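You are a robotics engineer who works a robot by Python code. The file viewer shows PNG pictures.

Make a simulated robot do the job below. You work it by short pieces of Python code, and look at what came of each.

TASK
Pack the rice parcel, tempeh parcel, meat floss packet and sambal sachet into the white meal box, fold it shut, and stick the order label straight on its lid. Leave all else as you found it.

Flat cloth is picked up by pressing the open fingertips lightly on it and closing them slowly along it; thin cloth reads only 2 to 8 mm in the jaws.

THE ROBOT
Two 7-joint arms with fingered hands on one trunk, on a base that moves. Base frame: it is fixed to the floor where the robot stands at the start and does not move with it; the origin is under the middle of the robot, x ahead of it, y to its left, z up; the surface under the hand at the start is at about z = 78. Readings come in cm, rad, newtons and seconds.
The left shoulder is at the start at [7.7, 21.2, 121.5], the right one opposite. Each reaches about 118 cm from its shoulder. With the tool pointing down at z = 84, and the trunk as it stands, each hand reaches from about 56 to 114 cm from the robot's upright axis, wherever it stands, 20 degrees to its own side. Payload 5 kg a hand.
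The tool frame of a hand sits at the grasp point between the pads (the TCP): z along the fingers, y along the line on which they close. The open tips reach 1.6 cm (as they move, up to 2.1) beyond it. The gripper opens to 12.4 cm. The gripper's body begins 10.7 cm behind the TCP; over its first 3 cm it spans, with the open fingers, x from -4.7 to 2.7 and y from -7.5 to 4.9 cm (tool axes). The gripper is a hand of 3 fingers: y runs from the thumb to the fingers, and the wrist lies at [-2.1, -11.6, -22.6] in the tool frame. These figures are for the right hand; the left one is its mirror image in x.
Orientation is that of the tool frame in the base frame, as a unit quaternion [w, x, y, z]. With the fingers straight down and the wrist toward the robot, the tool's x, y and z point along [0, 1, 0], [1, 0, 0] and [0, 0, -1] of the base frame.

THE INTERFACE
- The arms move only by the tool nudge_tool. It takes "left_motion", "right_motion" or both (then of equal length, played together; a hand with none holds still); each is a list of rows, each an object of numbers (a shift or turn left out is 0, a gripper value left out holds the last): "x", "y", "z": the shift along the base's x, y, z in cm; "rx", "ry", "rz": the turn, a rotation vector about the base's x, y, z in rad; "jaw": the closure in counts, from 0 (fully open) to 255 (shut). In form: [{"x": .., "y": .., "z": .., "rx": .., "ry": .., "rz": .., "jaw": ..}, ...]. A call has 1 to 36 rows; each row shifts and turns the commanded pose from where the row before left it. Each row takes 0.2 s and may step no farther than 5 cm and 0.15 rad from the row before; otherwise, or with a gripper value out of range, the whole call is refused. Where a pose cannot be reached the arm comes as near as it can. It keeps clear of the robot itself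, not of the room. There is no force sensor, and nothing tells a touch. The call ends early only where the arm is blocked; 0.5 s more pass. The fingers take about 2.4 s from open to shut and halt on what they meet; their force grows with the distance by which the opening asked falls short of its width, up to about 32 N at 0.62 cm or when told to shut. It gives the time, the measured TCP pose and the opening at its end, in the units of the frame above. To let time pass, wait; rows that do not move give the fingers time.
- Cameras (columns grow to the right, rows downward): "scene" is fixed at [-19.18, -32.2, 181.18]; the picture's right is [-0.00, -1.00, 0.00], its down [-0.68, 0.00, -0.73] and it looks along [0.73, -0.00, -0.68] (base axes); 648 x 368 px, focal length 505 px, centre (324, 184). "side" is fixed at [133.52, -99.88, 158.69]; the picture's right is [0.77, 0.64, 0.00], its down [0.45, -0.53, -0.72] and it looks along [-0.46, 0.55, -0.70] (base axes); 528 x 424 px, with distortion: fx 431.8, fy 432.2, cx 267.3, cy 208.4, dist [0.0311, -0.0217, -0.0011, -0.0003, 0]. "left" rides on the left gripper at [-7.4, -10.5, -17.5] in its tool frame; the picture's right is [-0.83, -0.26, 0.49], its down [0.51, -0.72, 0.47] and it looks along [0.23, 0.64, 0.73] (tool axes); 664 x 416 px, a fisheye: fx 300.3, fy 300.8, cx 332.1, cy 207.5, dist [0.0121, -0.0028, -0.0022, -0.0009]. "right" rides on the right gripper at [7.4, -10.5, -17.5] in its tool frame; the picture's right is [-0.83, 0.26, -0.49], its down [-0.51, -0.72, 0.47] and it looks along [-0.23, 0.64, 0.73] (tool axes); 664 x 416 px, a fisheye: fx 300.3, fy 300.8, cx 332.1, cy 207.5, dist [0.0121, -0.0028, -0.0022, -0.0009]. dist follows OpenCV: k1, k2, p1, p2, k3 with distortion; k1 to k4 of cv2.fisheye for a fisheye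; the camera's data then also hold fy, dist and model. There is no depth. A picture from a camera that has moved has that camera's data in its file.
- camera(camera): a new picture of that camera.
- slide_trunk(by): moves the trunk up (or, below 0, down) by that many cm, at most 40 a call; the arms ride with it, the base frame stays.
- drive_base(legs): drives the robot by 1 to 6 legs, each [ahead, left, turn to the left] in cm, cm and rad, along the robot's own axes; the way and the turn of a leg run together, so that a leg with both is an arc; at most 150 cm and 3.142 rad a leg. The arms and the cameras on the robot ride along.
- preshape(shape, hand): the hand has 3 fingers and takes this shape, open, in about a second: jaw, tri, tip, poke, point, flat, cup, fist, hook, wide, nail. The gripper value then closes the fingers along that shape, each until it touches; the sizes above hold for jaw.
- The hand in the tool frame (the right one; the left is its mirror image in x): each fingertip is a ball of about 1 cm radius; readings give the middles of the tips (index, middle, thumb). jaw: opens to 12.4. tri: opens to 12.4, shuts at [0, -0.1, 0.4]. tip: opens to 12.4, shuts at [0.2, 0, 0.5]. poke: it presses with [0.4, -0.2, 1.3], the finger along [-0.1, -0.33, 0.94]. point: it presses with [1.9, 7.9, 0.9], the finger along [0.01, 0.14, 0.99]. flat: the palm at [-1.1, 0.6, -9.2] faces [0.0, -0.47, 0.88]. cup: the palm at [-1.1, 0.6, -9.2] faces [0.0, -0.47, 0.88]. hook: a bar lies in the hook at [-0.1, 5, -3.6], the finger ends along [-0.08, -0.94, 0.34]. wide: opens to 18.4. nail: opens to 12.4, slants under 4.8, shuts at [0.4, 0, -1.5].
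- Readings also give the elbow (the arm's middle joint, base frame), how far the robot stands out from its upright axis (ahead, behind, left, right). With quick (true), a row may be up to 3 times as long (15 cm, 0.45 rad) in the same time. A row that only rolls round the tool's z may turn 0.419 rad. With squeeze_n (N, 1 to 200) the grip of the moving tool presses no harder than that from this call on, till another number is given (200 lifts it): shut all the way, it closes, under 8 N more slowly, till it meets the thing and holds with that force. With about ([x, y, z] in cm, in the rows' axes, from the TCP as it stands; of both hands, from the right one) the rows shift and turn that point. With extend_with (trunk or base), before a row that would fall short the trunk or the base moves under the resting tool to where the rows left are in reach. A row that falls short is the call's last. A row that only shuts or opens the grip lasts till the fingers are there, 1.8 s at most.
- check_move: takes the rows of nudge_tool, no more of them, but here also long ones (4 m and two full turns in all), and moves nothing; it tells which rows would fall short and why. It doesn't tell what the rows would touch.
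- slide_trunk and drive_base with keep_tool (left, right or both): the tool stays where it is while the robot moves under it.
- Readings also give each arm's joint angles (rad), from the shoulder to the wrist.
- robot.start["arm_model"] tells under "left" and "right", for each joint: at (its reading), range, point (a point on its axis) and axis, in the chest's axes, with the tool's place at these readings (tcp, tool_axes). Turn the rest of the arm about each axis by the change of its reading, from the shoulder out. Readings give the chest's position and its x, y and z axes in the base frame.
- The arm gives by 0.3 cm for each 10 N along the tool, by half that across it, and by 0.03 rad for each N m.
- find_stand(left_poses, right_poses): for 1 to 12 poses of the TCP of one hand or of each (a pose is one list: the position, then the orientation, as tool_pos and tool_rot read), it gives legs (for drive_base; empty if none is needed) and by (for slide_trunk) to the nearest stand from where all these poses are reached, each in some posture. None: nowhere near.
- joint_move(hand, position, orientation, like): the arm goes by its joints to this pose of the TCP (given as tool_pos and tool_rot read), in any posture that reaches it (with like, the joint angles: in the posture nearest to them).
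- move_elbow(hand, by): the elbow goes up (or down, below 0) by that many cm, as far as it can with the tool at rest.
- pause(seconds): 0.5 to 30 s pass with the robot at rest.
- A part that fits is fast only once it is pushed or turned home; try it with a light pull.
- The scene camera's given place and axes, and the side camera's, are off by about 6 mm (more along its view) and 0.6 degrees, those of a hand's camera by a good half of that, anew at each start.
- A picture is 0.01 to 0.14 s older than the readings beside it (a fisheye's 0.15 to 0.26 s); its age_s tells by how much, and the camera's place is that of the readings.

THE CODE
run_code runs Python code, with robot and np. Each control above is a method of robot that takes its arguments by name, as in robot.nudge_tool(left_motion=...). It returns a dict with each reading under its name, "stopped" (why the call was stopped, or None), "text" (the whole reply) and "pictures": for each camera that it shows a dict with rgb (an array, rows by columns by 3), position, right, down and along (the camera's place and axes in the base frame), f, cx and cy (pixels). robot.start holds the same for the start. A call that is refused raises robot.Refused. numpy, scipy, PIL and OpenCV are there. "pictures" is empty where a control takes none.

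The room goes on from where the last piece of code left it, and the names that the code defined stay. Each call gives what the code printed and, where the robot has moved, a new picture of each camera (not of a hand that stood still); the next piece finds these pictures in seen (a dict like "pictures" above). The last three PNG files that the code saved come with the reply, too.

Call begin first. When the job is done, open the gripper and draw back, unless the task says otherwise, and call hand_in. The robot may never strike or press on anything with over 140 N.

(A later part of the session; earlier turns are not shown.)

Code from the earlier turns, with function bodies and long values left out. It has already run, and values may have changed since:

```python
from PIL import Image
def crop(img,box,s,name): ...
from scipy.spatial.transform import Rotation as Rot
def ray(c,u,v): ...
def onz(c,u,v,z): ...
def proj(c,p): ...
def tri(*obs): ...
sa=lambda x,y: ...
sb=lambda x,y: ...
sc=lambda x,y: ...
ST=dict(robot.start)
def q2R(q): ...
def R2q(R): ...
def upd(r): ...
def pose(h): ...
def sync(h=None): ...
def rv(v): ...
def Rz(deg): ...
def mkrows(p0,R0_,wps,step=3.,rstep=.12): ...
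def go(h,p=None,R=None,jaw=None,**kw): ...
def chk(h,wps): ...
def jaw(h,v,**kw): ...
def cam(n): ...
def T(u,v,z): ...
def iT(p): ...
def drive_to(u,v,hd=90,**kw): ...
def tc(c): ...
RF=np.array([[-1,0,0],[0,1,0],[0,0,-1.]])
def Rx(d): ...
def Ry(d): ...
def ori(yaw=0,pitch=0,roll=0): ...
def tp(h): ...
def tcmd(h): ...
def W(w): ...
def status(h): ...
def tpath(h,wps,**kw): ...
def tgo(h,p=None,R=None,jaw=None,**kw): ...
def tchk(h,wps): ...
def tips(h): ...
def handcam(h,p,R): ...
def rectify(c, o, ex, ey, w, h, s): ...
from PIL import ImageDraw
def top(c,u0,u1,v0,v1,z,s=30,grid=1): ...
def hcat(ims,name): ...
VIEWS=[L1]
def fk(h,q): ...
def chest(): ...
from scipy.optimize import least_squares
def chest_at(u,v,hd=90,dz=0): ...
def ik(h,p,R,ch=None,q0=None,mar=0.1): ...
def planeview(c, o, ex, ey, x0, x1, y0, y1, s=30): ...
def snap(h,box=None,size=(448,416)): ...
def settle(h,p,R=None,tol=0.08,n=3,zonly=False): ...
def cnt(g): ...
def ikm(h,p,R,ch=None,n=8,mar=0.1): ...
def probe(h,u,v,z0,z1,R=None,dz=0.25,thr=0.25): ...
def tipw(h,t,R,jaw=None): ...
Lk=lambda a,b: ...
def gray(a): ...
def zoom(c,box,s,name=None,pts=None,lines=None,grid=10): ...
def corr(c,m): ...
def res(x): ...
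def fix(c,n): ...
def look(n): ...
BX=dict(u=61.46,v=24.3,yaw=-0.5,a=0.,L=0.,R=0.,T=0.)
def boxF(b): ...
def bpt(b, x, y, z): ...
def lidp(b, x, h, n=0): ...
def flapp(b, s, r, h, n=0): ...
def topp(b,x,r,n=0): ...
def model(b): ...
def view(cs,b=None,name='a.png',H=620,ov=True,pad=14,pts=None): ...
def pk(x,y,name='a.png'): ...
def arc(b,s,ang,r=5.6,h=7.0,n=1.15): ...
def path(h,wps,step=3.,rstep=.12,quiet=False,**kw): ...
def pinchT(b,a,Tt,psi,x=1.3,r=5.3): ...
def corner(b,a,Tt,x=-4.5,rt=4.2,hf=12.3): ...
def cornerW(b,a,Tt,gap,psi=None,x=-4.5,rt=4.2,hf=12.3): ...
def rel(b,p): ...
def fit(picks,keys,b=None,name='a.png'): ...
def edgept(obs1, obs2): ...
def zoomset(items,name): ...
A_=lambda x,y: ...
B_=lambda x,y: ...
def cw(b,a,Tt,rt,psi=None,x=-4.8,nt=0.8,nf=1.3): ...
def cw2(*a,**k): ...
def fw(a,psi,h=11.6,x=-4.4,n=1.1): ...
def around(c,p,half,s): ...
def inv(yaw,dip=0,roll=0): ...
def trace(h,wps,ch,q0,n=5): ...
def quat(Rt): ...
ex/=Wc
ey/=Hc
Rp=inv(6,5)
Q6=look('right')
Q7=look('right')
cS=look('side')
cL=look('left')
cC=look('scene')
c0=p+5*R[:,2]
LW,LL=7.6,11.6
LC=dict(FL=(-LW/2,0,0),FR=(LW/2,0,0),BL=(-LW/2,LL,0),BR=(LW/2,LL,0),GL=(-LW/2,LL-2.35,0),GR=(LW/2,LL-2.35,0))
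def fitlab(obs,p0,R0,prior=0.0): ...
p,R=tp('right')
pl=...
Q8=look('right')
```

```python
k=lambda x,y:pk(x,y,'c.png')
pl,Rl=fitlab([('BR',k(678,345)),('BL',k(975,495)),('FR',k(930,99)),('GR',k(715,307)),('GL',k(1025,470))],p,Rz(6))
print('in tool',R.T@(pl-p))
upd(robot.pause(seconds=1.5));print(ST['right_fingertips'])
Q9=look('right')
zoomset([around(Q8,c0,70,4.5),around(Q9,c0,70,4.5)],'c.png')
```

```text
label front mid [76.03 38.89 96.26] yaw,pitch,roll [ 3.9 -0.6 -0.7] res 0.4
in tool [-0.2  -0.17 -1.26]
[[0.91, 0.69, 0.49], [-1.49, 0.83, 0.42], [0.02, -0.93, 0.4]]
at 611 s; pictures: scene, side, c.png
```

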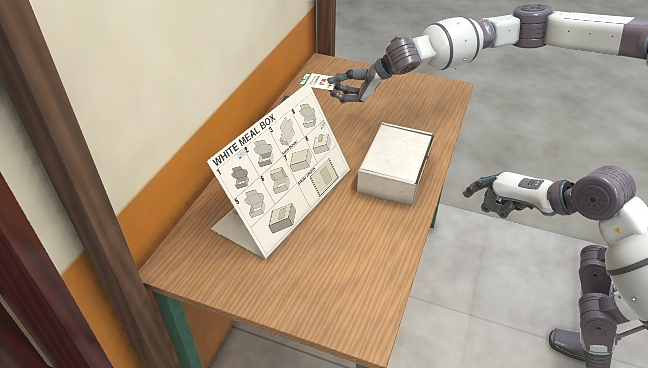

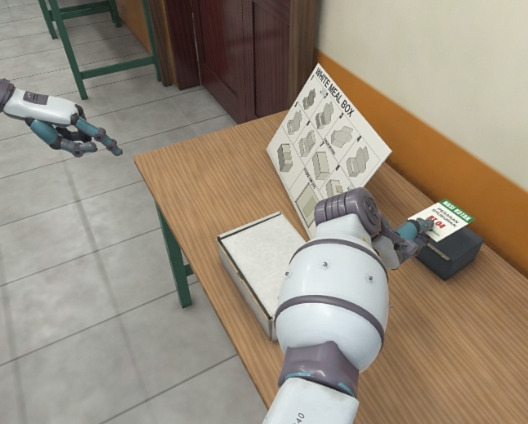

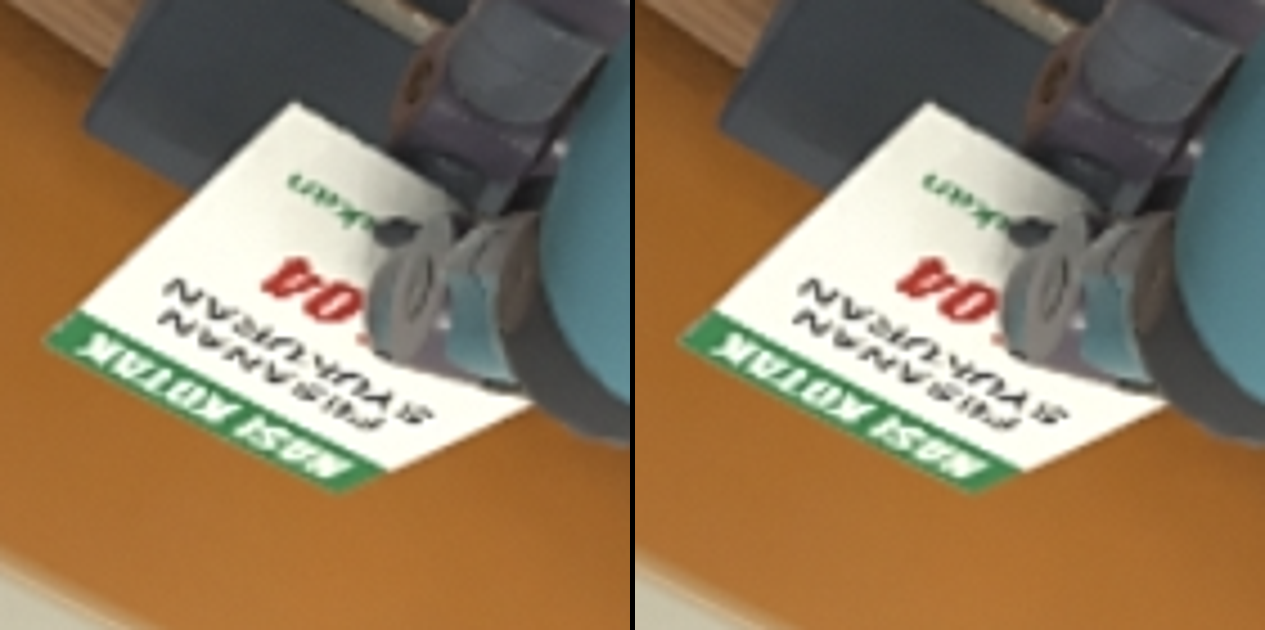

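```python
LT=(R.T@(pl-p),R.T@Rl)   # label in tool
tpath('right',[((76,28,99),inv(5,8)),((72,12,99),inv(3,15)),((64.2,10.4,96),inv(1.3,30))],step=2.0,rstep=0.07)
print(ST['right_joint angles'],iT(ST['right_elbow']),ST['right_fingertips'])
def labpose():
    p,R=tp('right');return p+R@LT[0],R@LT[1]
def labpts(pl,Rl): return np.array([pl+Rl@np.array(LC[k]) for k in ('FL','FR','BR','BL')])
pl,Rl=labpose();print(pl,Rot.from_matrix(Rl).as_euler('ZXY',degrees=True),labpts(pl,Rl).round(2))
H1=look('right');cS=look('side');cL=look('left');cC=look('scene')
view([H1,cS,cL],pts=labpts(pl,Rl))
```

```text
right pos [64.19 10.24 95.94] err [-0.01 -0.16 -0.06] rerr [-0.001, 0.005, 0.0] gap 0.0 t 616.3
[1.852, 0.482, -1.396, 1.92, 1.011, -1.616, -1.787] [105.2  -13.91 112.15] [[0.8, 0.7, 0.45], [-1.49, 0.71, 0.41], [0.07, -1.01, 0.39]]
[64.02  9.23 96.72] [ -0.97 -25.16  -1.34] [[60.22  9.25 96.64]
 [67.82  9.2  96.8 ]
 [68.   19.7  91.87]
 [60.4  19.75 91.71]]
at 616 s; pictures: scene, right, side, a.png
```

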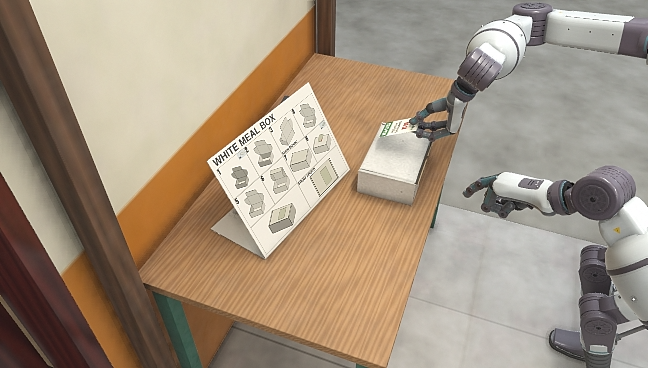

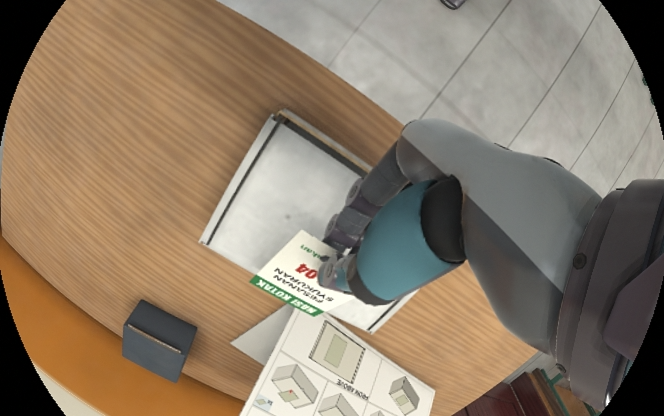

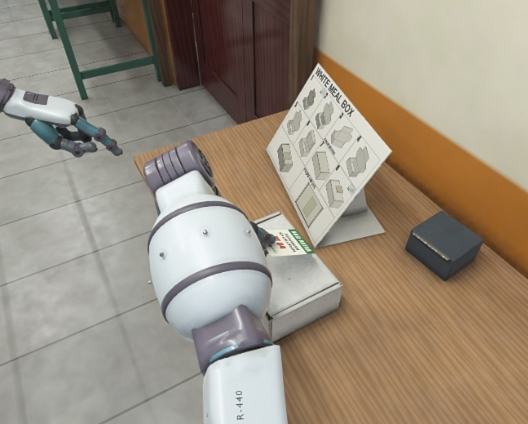

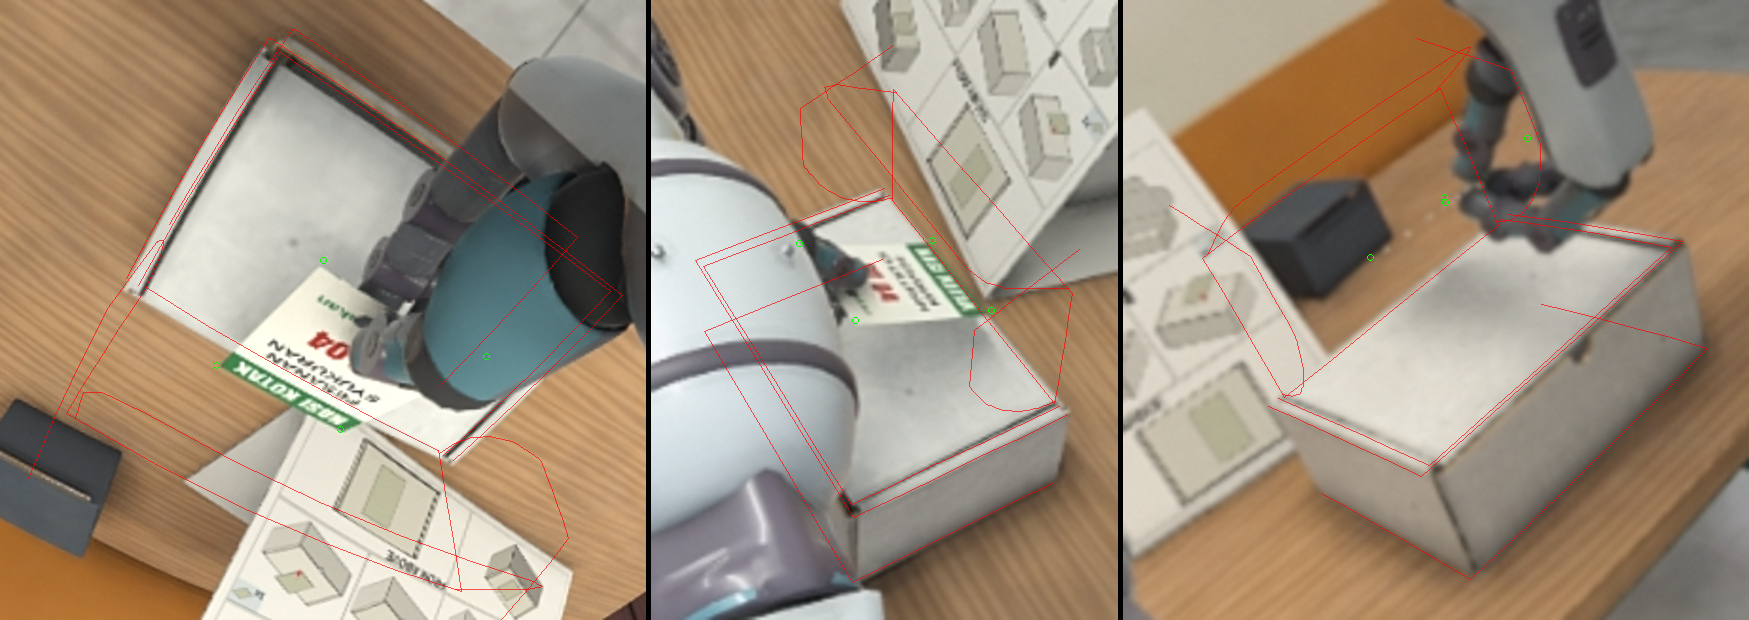

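```python
hcat([top(H1,46,78,2,26,86.45,s=30),top(cS,46,78,2,26,86.45,s=30)],'b.png')
zoomset([around(H1,pl+Rl@[0,6,0],60,6)],'c.png')
o=np.array((17.55,36.8,78.4))+[-.2,.55,0]
planeview(H1,o,ex,ey,18,43,-1,14,s=50).save('a.png')
```

```text
at 616 s; pictures: b.png, c.png, a.png
```

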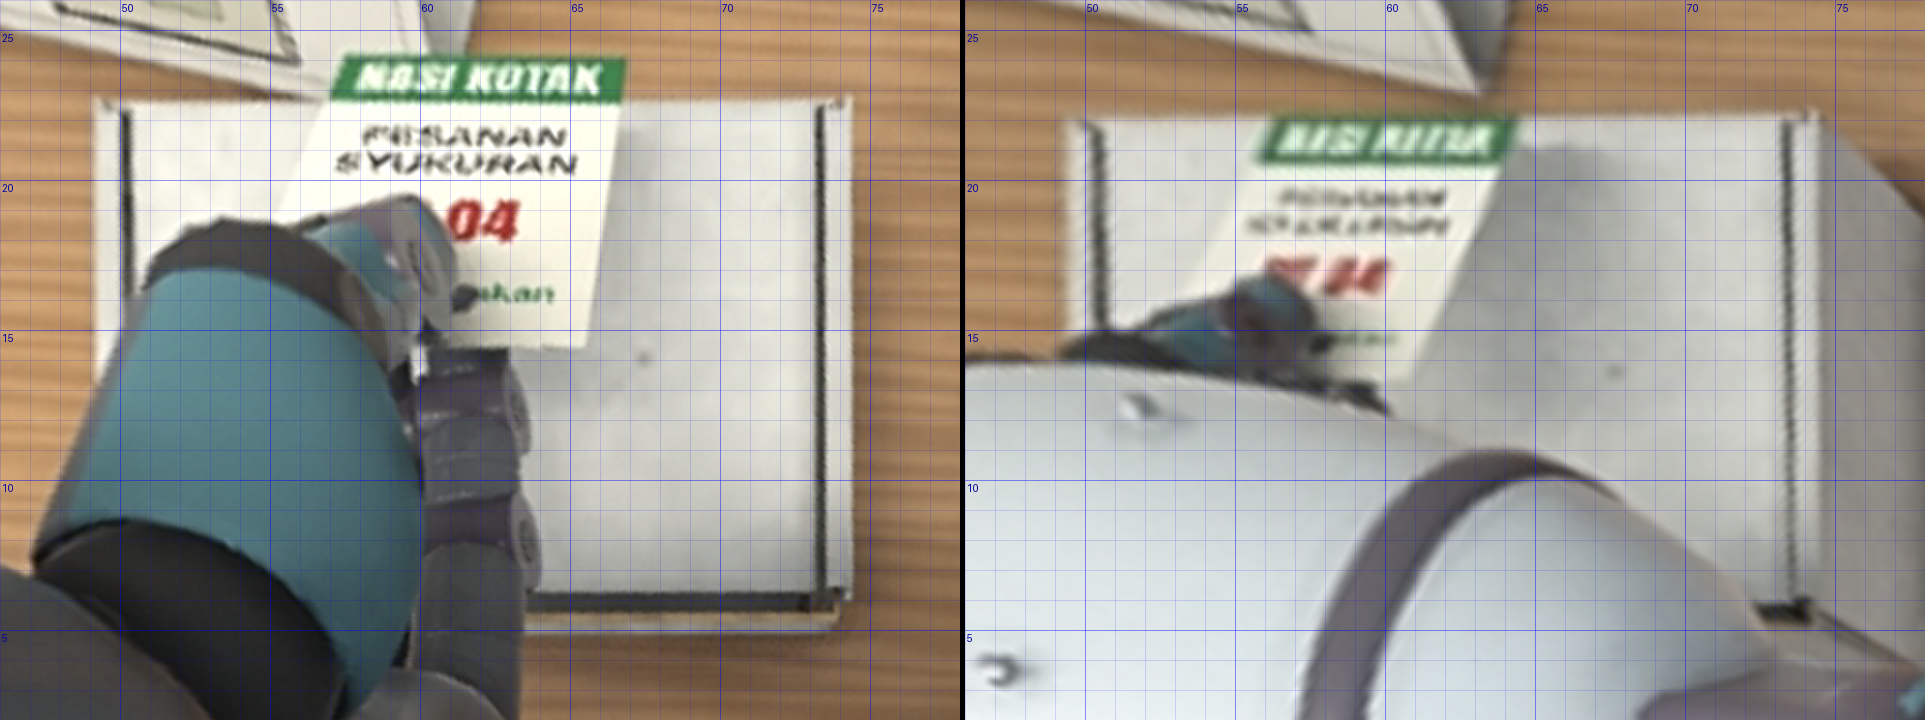

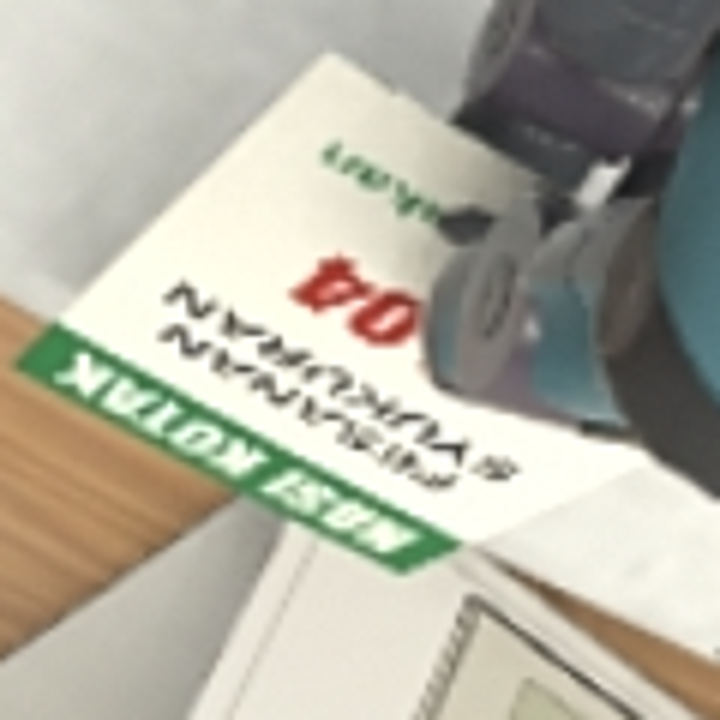

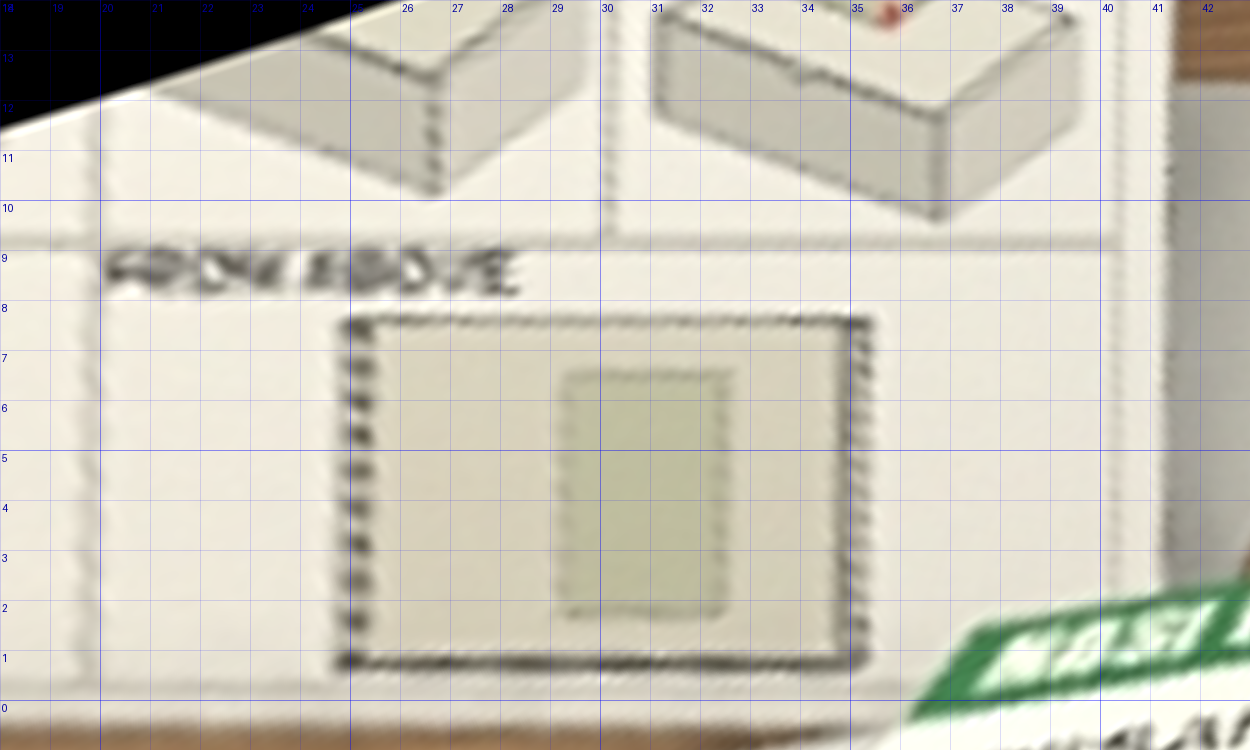

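```python
p,R=tp('right')
pl,Rl=fitlab([('BR',k(14,367)),('BL',k(404,578)),('FR',k(331,52)),('GR',k(55,321)),('GL',k(463,545))],pl,Rl)
print('in tool',R.T@(pl-p),labpts(pl,Rl).round(2))
LT=(R.T@(pl-p),R.T@Rl)
def hand_for(far,yaw,tilt,roll=0):
    Rl=Rz(yaw)@Rx(-tilt)@Ry(roll);pl=np.array(far,float)-Rl@[0,LL,0]
    R=Rl@LT[1].T;return pl-R@LT[0],R
ph,Rh=hand_for((63.7,20.6,87.6),0.1,24);print(ph,np.degrees(np.arcsin(-Rh[2,2])))
tgo('right',ph,Rh,step=1.0,rstep=0.04)
H2=look('right');cS=look('side');cL=look('left');cC=look('scene')
pl,Rl=labpose();print(labpts(pl,Rl).round(2),tips('right'))
zoomset([around(H2,pl+Rl@[0,6,0],60,6),around(cL,pl+Rl@[0,4,0],45,8)],'c.png')
hcat([top(H2,46,78,2,26,86.45,s=30),top(cC,46,78,2,26,86.45,s=30)],'b.png')
```

```text
label front mid [63.94  9.56 96.73] yaw,pitch,roll [ -0.  -26.5   0.9] res 0.85
in tool [-0.27 -0.34 -0.98] [[60.14  9.59 96.78]
 [67.74  9.54 96.68]
 [67.75 19.92 91.51]
 [60.15 19.98 91.61]]
[63.97 10.72 91.56] 27.614340402548265
right pos [63.86 10.84 91.58] err [-0.11  0.13  0.02] rerr [-0.005, 0.003, -0.003] gap 0.0 t 617.7
[[59.81 10.14 92.35]
 [67.41 10.13 92.33]
 [67.4  20.7  87.55]
 [59.8  20.71 87.58]] [[64.66 10.94 90.76]
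 [62.37 10.83 90.75]
 [63.9  11.66 92.29]]
at 618 s; pictures: scene, right, side, c.png, b.png
```

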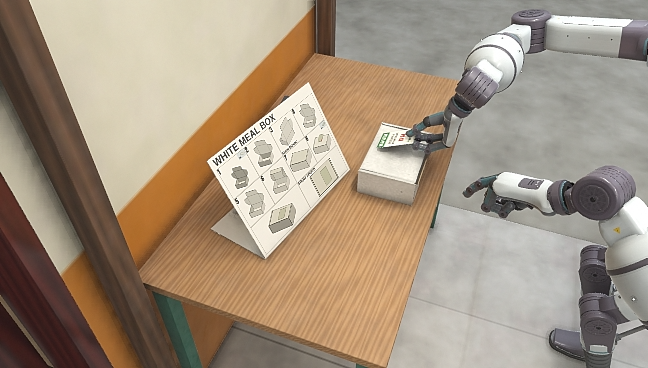

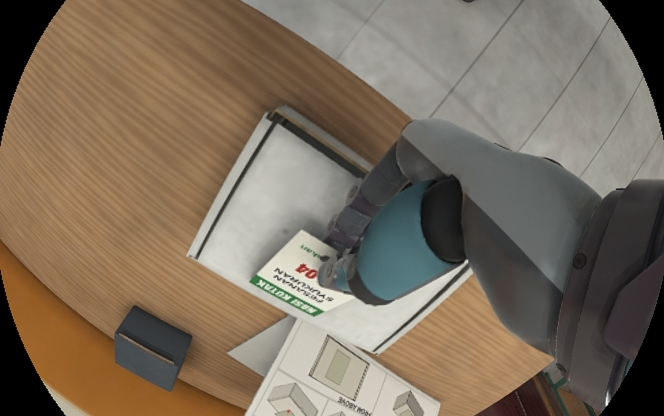

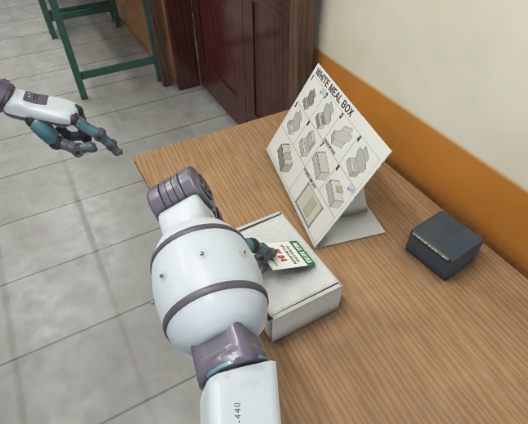

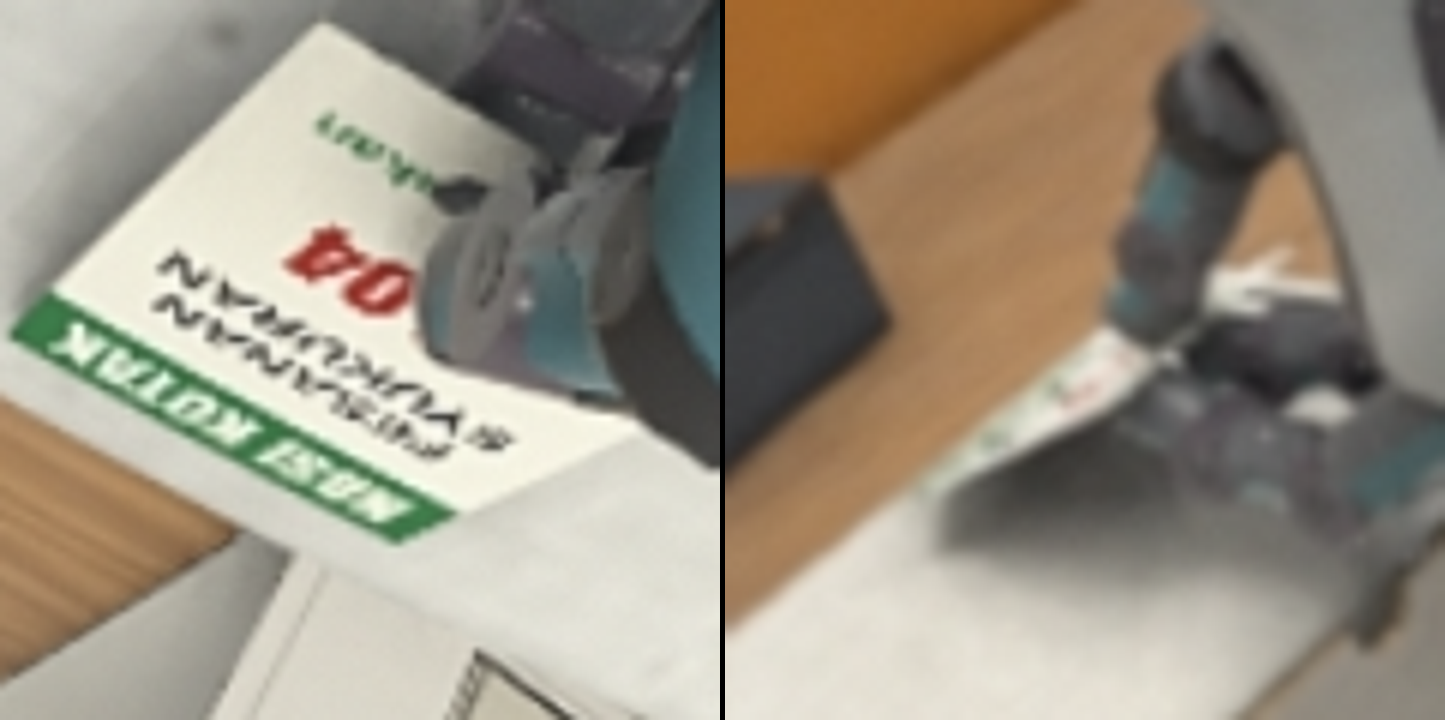

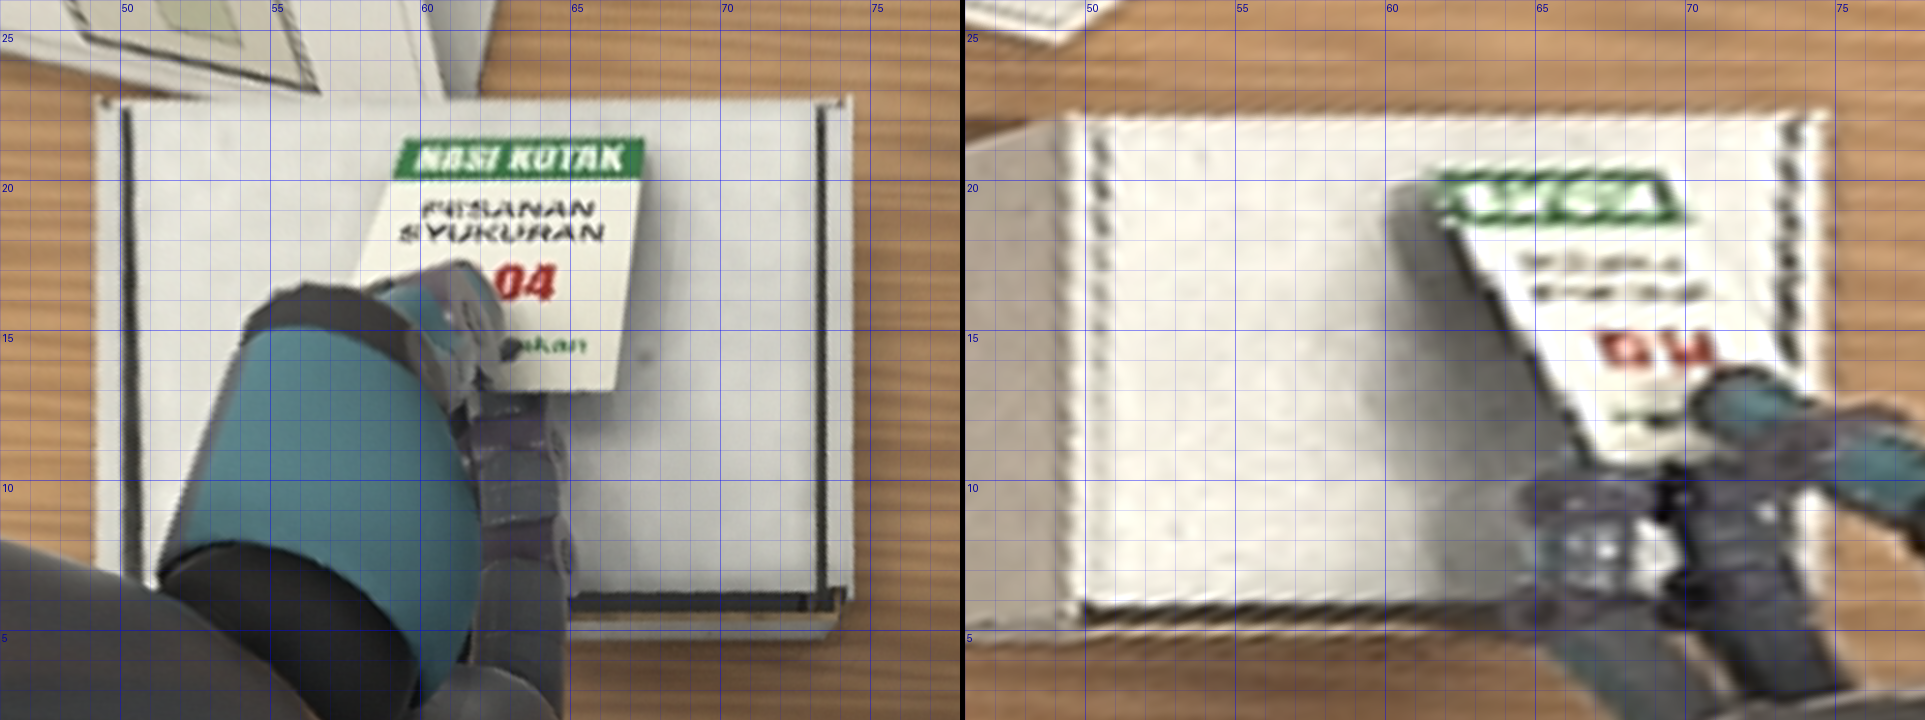

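```python
print(len(VIEWS),[ (i,v.get('name')) for i,v in enumerate(VIEWS)][:5], VIEWS[0].keys())
S0=fix(robot.start['pictures']['side'],'side') if False else None
sv=[i for i,v in enumerate(VIEWS) if v['rgb'].shape[1]==528];cv_=[i for i,v in enumerate(VIEWS) if v['rgb'].shape[1]==648]
print(sv,cv_)
s_early=VIEWS[sv[0]]
s_now=[v for v in VIEWS if v['rgb'].shape[1]==528][-11]
zoomset([around(s_early,(70,9,84),40,8),around(s_now,(70,7,84),40,8),around(cL,(58,6,84),50,6.4)],'a.png')
zoomset([around(VIEWS[cv_[0]],(58,9,84),35,9),around(VIEWS[cv_[-7]],(58,7,84),35,9),around(H2,(72,6,86),35,9)],'c.png')
print(BX)
```

```text
181 [(0, None), (1, 'left'), (2, 'left'), (3, 'right'), (4, 'left')] dict_keys(['position', 'right', 'down', 'along', 'f', 'cx', 'cy', 'fy', 'dist', 'model', 'age_s', 'rgb'])
[30, 33, 36, 40, 43, 45, 48, 51, 55, 57, 60, 62, 65, 72, 75, 77, 80, 83, 86, 94, 97, 100, 103, 106, 109, 112, 115, 122, 126, 130, 133, 136, 139, 143, 144, 148, 152, 158, 160, 163, 165, 168, 174, 178] [29, 32, 35, 39, 42, 44, 47, 50, 54, 56, 59, 61, 64, 71, 74, 76, 79, 82, 85, 89, 92, 95, 98, 101, 104, 107, 110, 113, 116, 119, 123, 127, 131, 134, 137, 145, 147, 151, 170, 176, 180]
{'u': 62.08, 'v': 22.03, 'yaw': -0.8, 'a': 1.16, 'L': 88, 'R': 88, 'T': 60}
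at 618 s; pictures: a.png, c.png
```

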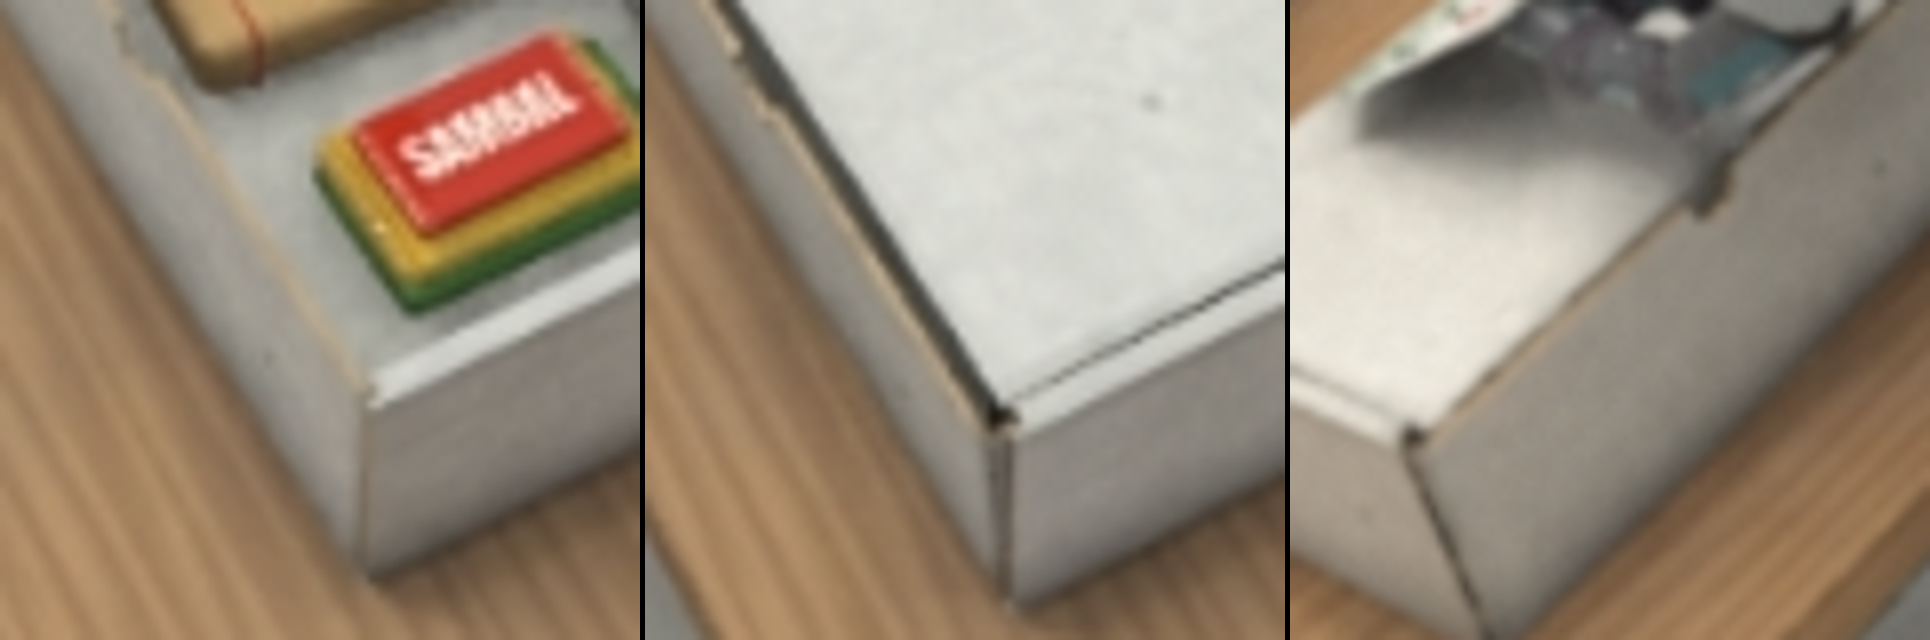

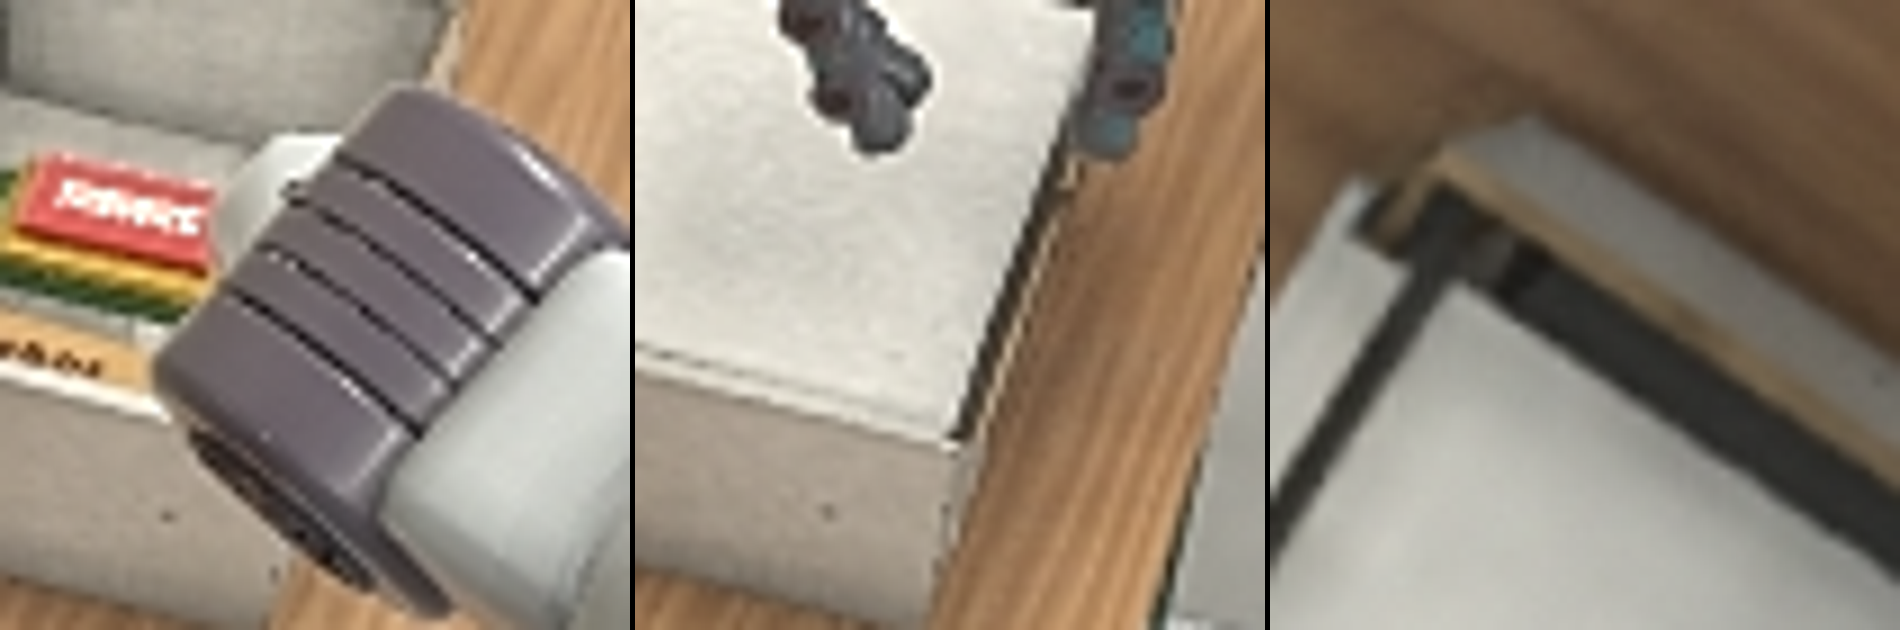

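```python
def sheet(idx,pt,half,s,ncol,name):
    ims=[]
    for i in idx:
        c,box,s_,kw=around(VIEWS[i],pt,half,s);im=zoom(c,box,s,grid=0);ImageDraw.Draw(im).text((4,4),str(i),fill=(255,0,0));ims.append(im)
    w,h=ims[0].size;nr=(len(ims)+ncol-1)//ncol;S=Image.new('RGB',(w*ncol,h*nr))
    for j,im in enumerate(ims): S.paste(im,((j%ncol)*w,(j//ncol)*h))
    S.save(name)
sheet(sv[:36],(74,7.5,83.5),22,4.5,9,'a.png')
```

```text
at 618 s; pictures: a.png
```

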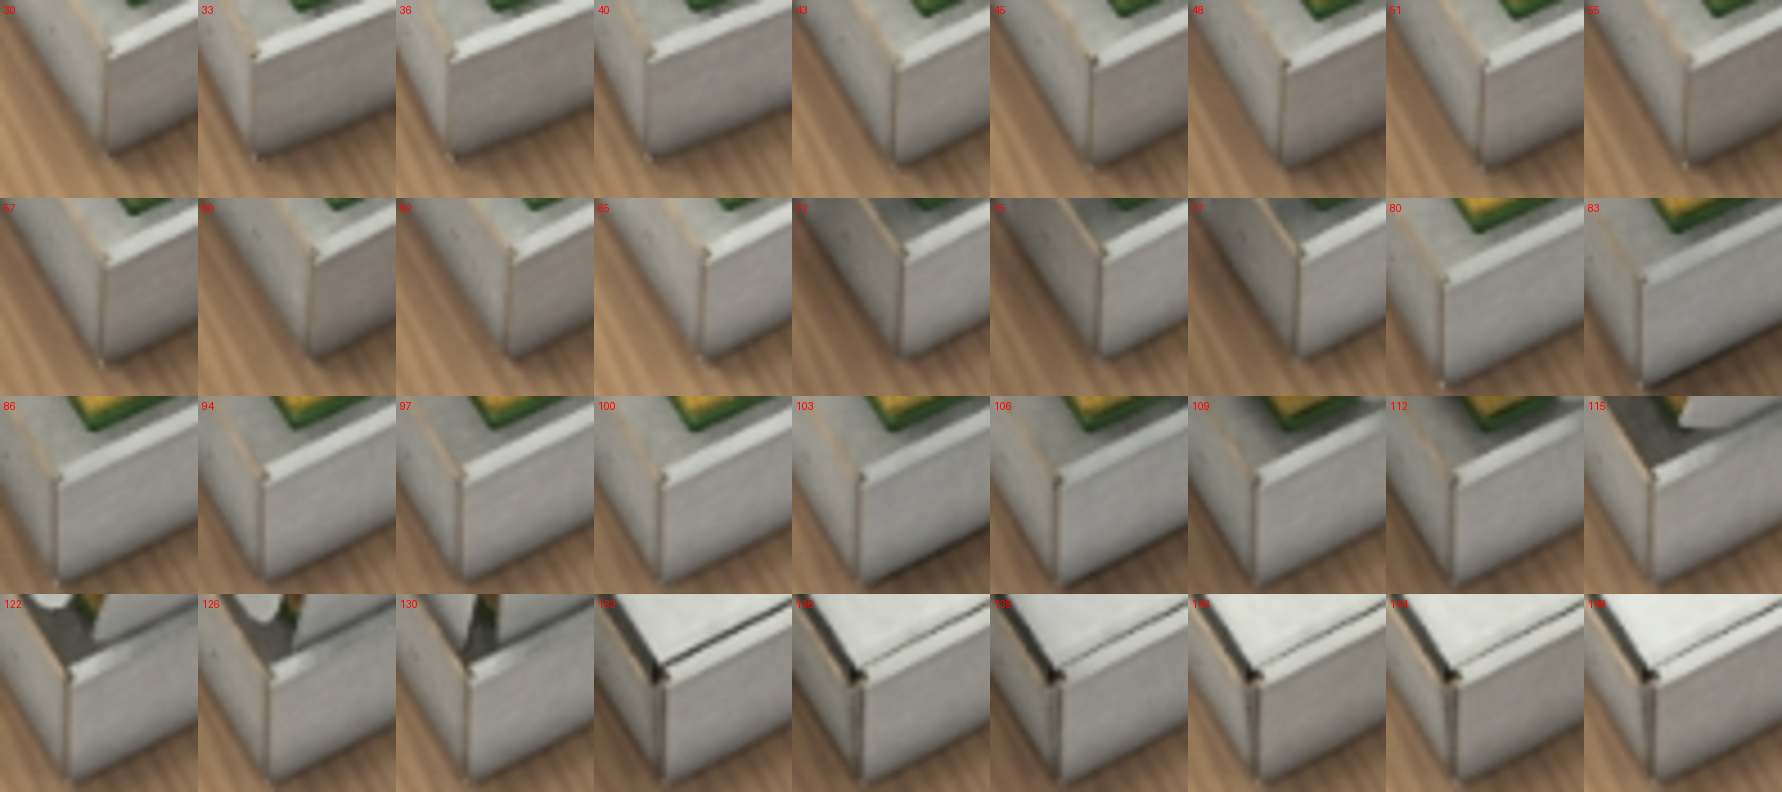

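```python
HOV=(ph.copy(),Rh.copy())
tpath('right',[(ph+[0,0,6],Rh),((86,12,101),Rh)],step=2.0)
upd(robot.preshape(shape='wide',hand='left'));sync('left')
print(ST['left_fingertips'],ST['left_finger_gap'])
print(Rot.from_matrix(tp('left')[1]@RF.T).as_euler('ZXY',degrees=True))
tchk('left',[((45,0,103),ori(0,10)),((57.5,13.9,96),ori(0,0)),((57.5,13.9,84),ori(0,0))])
tpath('left',[((45,0,103),ori(0,10)),((57.5,13.9,93),ori(0,0))])
print(iT(ST['left_elbow']),tips('left'))
L1=look('left');cS=look('side');cC=look('scene')
hcat([top(L1,46,78,2,26,86.45,s=30),zoom(cC,around(cC,(57,14,88),50,7)[1],7,grid=0)],'b.png')
```

```text
right pos [ 85.97  11.86 100.98] err [-0.03 -0.14 -0.02] rerr [-0.007, 0.005, 0.001] gap 0.0 t 621.2
[[-0.8, 10.08, -1.9], [1.52, 9.75, -1.59], [-0.29, -10.08, -1.59]] 15.31
[-16.96  13.12  -0.38]
left every row is in reach
left pos [57.52 13.74 93.15] err [ 0.02 -0.16  0.15] rerr [0.0, 0.0, 0.003] gap 18.39 t 626.9
[ 19.03 -17.49 131.47] [[58.3  23.77 95.1 ]
 [55.89 23.96 94.91]
 [57.57  3.4  95.18]]
at 627 s; pictures: scene, right, left, side, b.png
```

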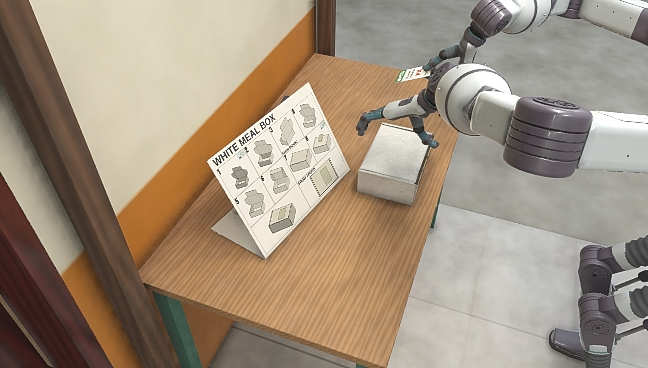

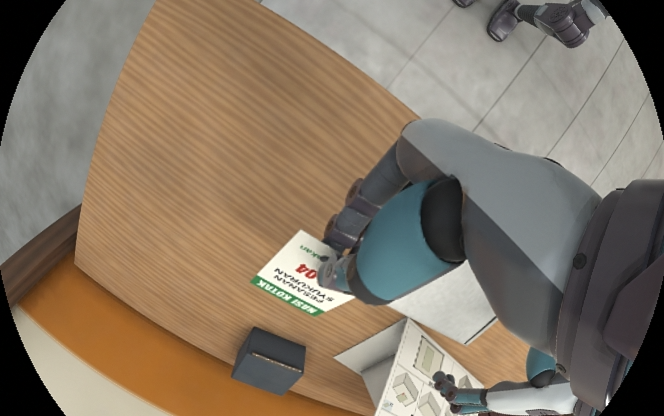

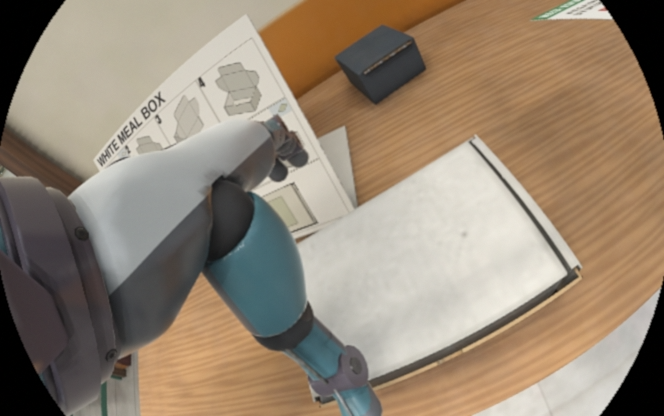

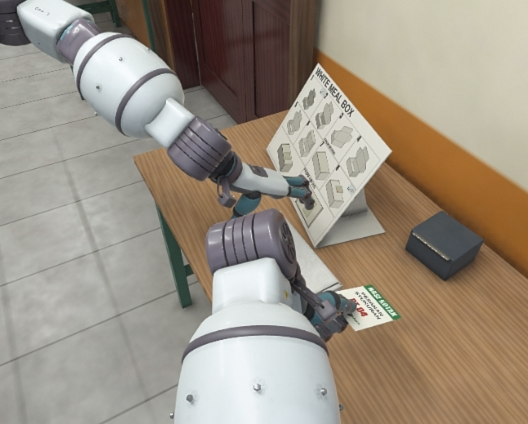

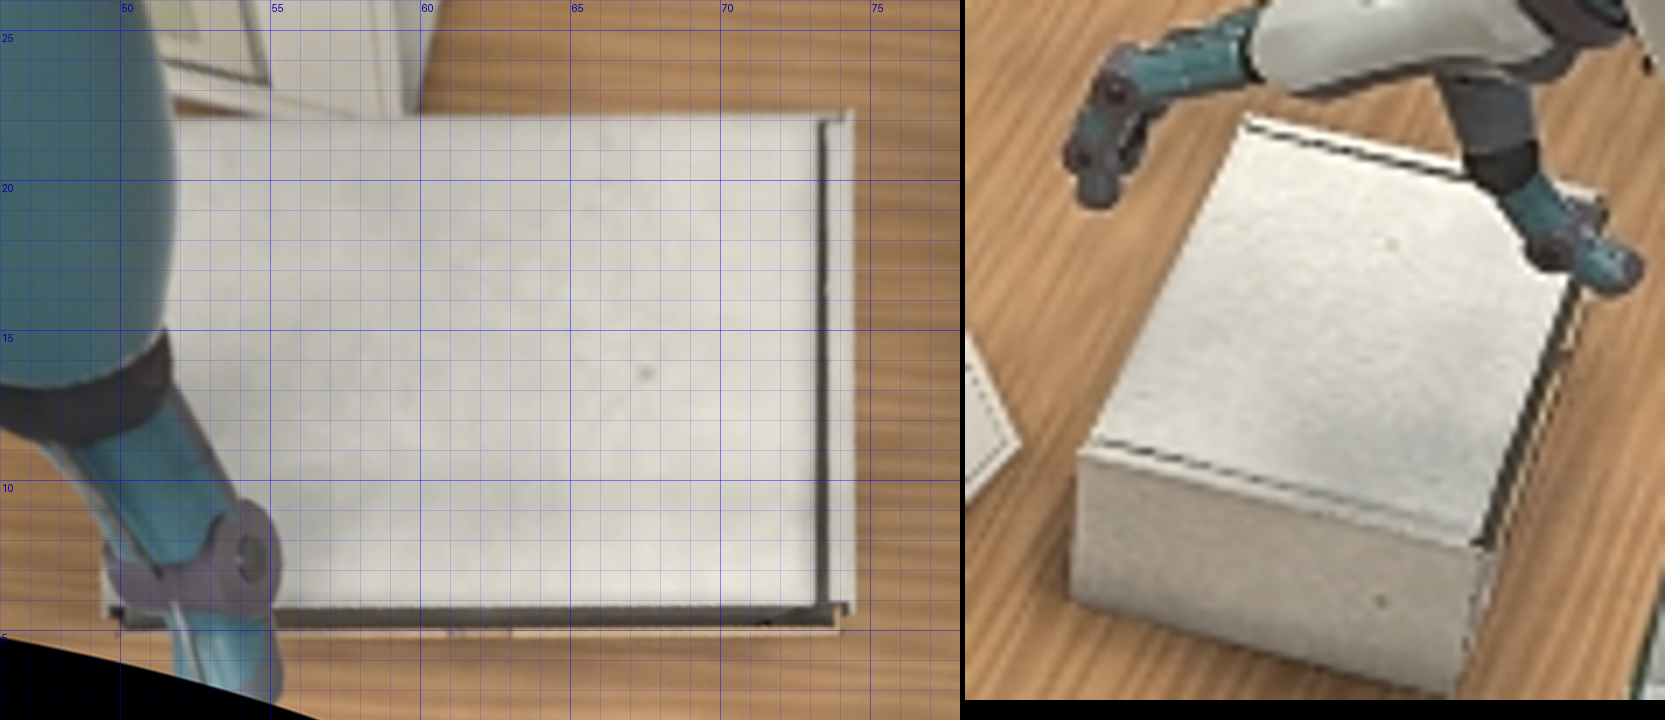

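```python
Rw=ori(0,-3)
tgo('left',(57.5,13.4,87.5),Rw,step=1.5)
settle('left',(57.5,13.4,86.2))
print(tips('left'))
tgo('left',(57.5,13.35,84.3),Rw,step=0.7)
print(tips('left'))
L2=look('left');cS=look('side');cC=look('scene')
hcat([top(L2,46,78,2,26,86.45,s=30),zoom(cC,around(cC,(57,14,88),50,7)[1],7,grid=0)],'b.png')
```

```text
left pos [57.6  13.19 87.43] err [ 0.1  -0.21 -0.07] rerr [-0.005, -0.0, 0.001] gap 18.39 t 628.9
left settled [57.59 13.44 86.33] cmd [57.5  13.55 86.31]
[[58.39 23.57 87.69]
 [55.98 23.76 87.48]
 [57.62  3.24 88.97]]
left pos [57.39 13.2  84.41] err [-0.11 -0.15  0.11] rerr [-0.005, -0.0, 0.001] gap 18.39 t 632.0
[[58.2  23.32 85.79]
 [55.79 23.51 85.58]
 [57.42  2.99 87.02]]
at 632 s; pictures: scene, left, side, b.png
```

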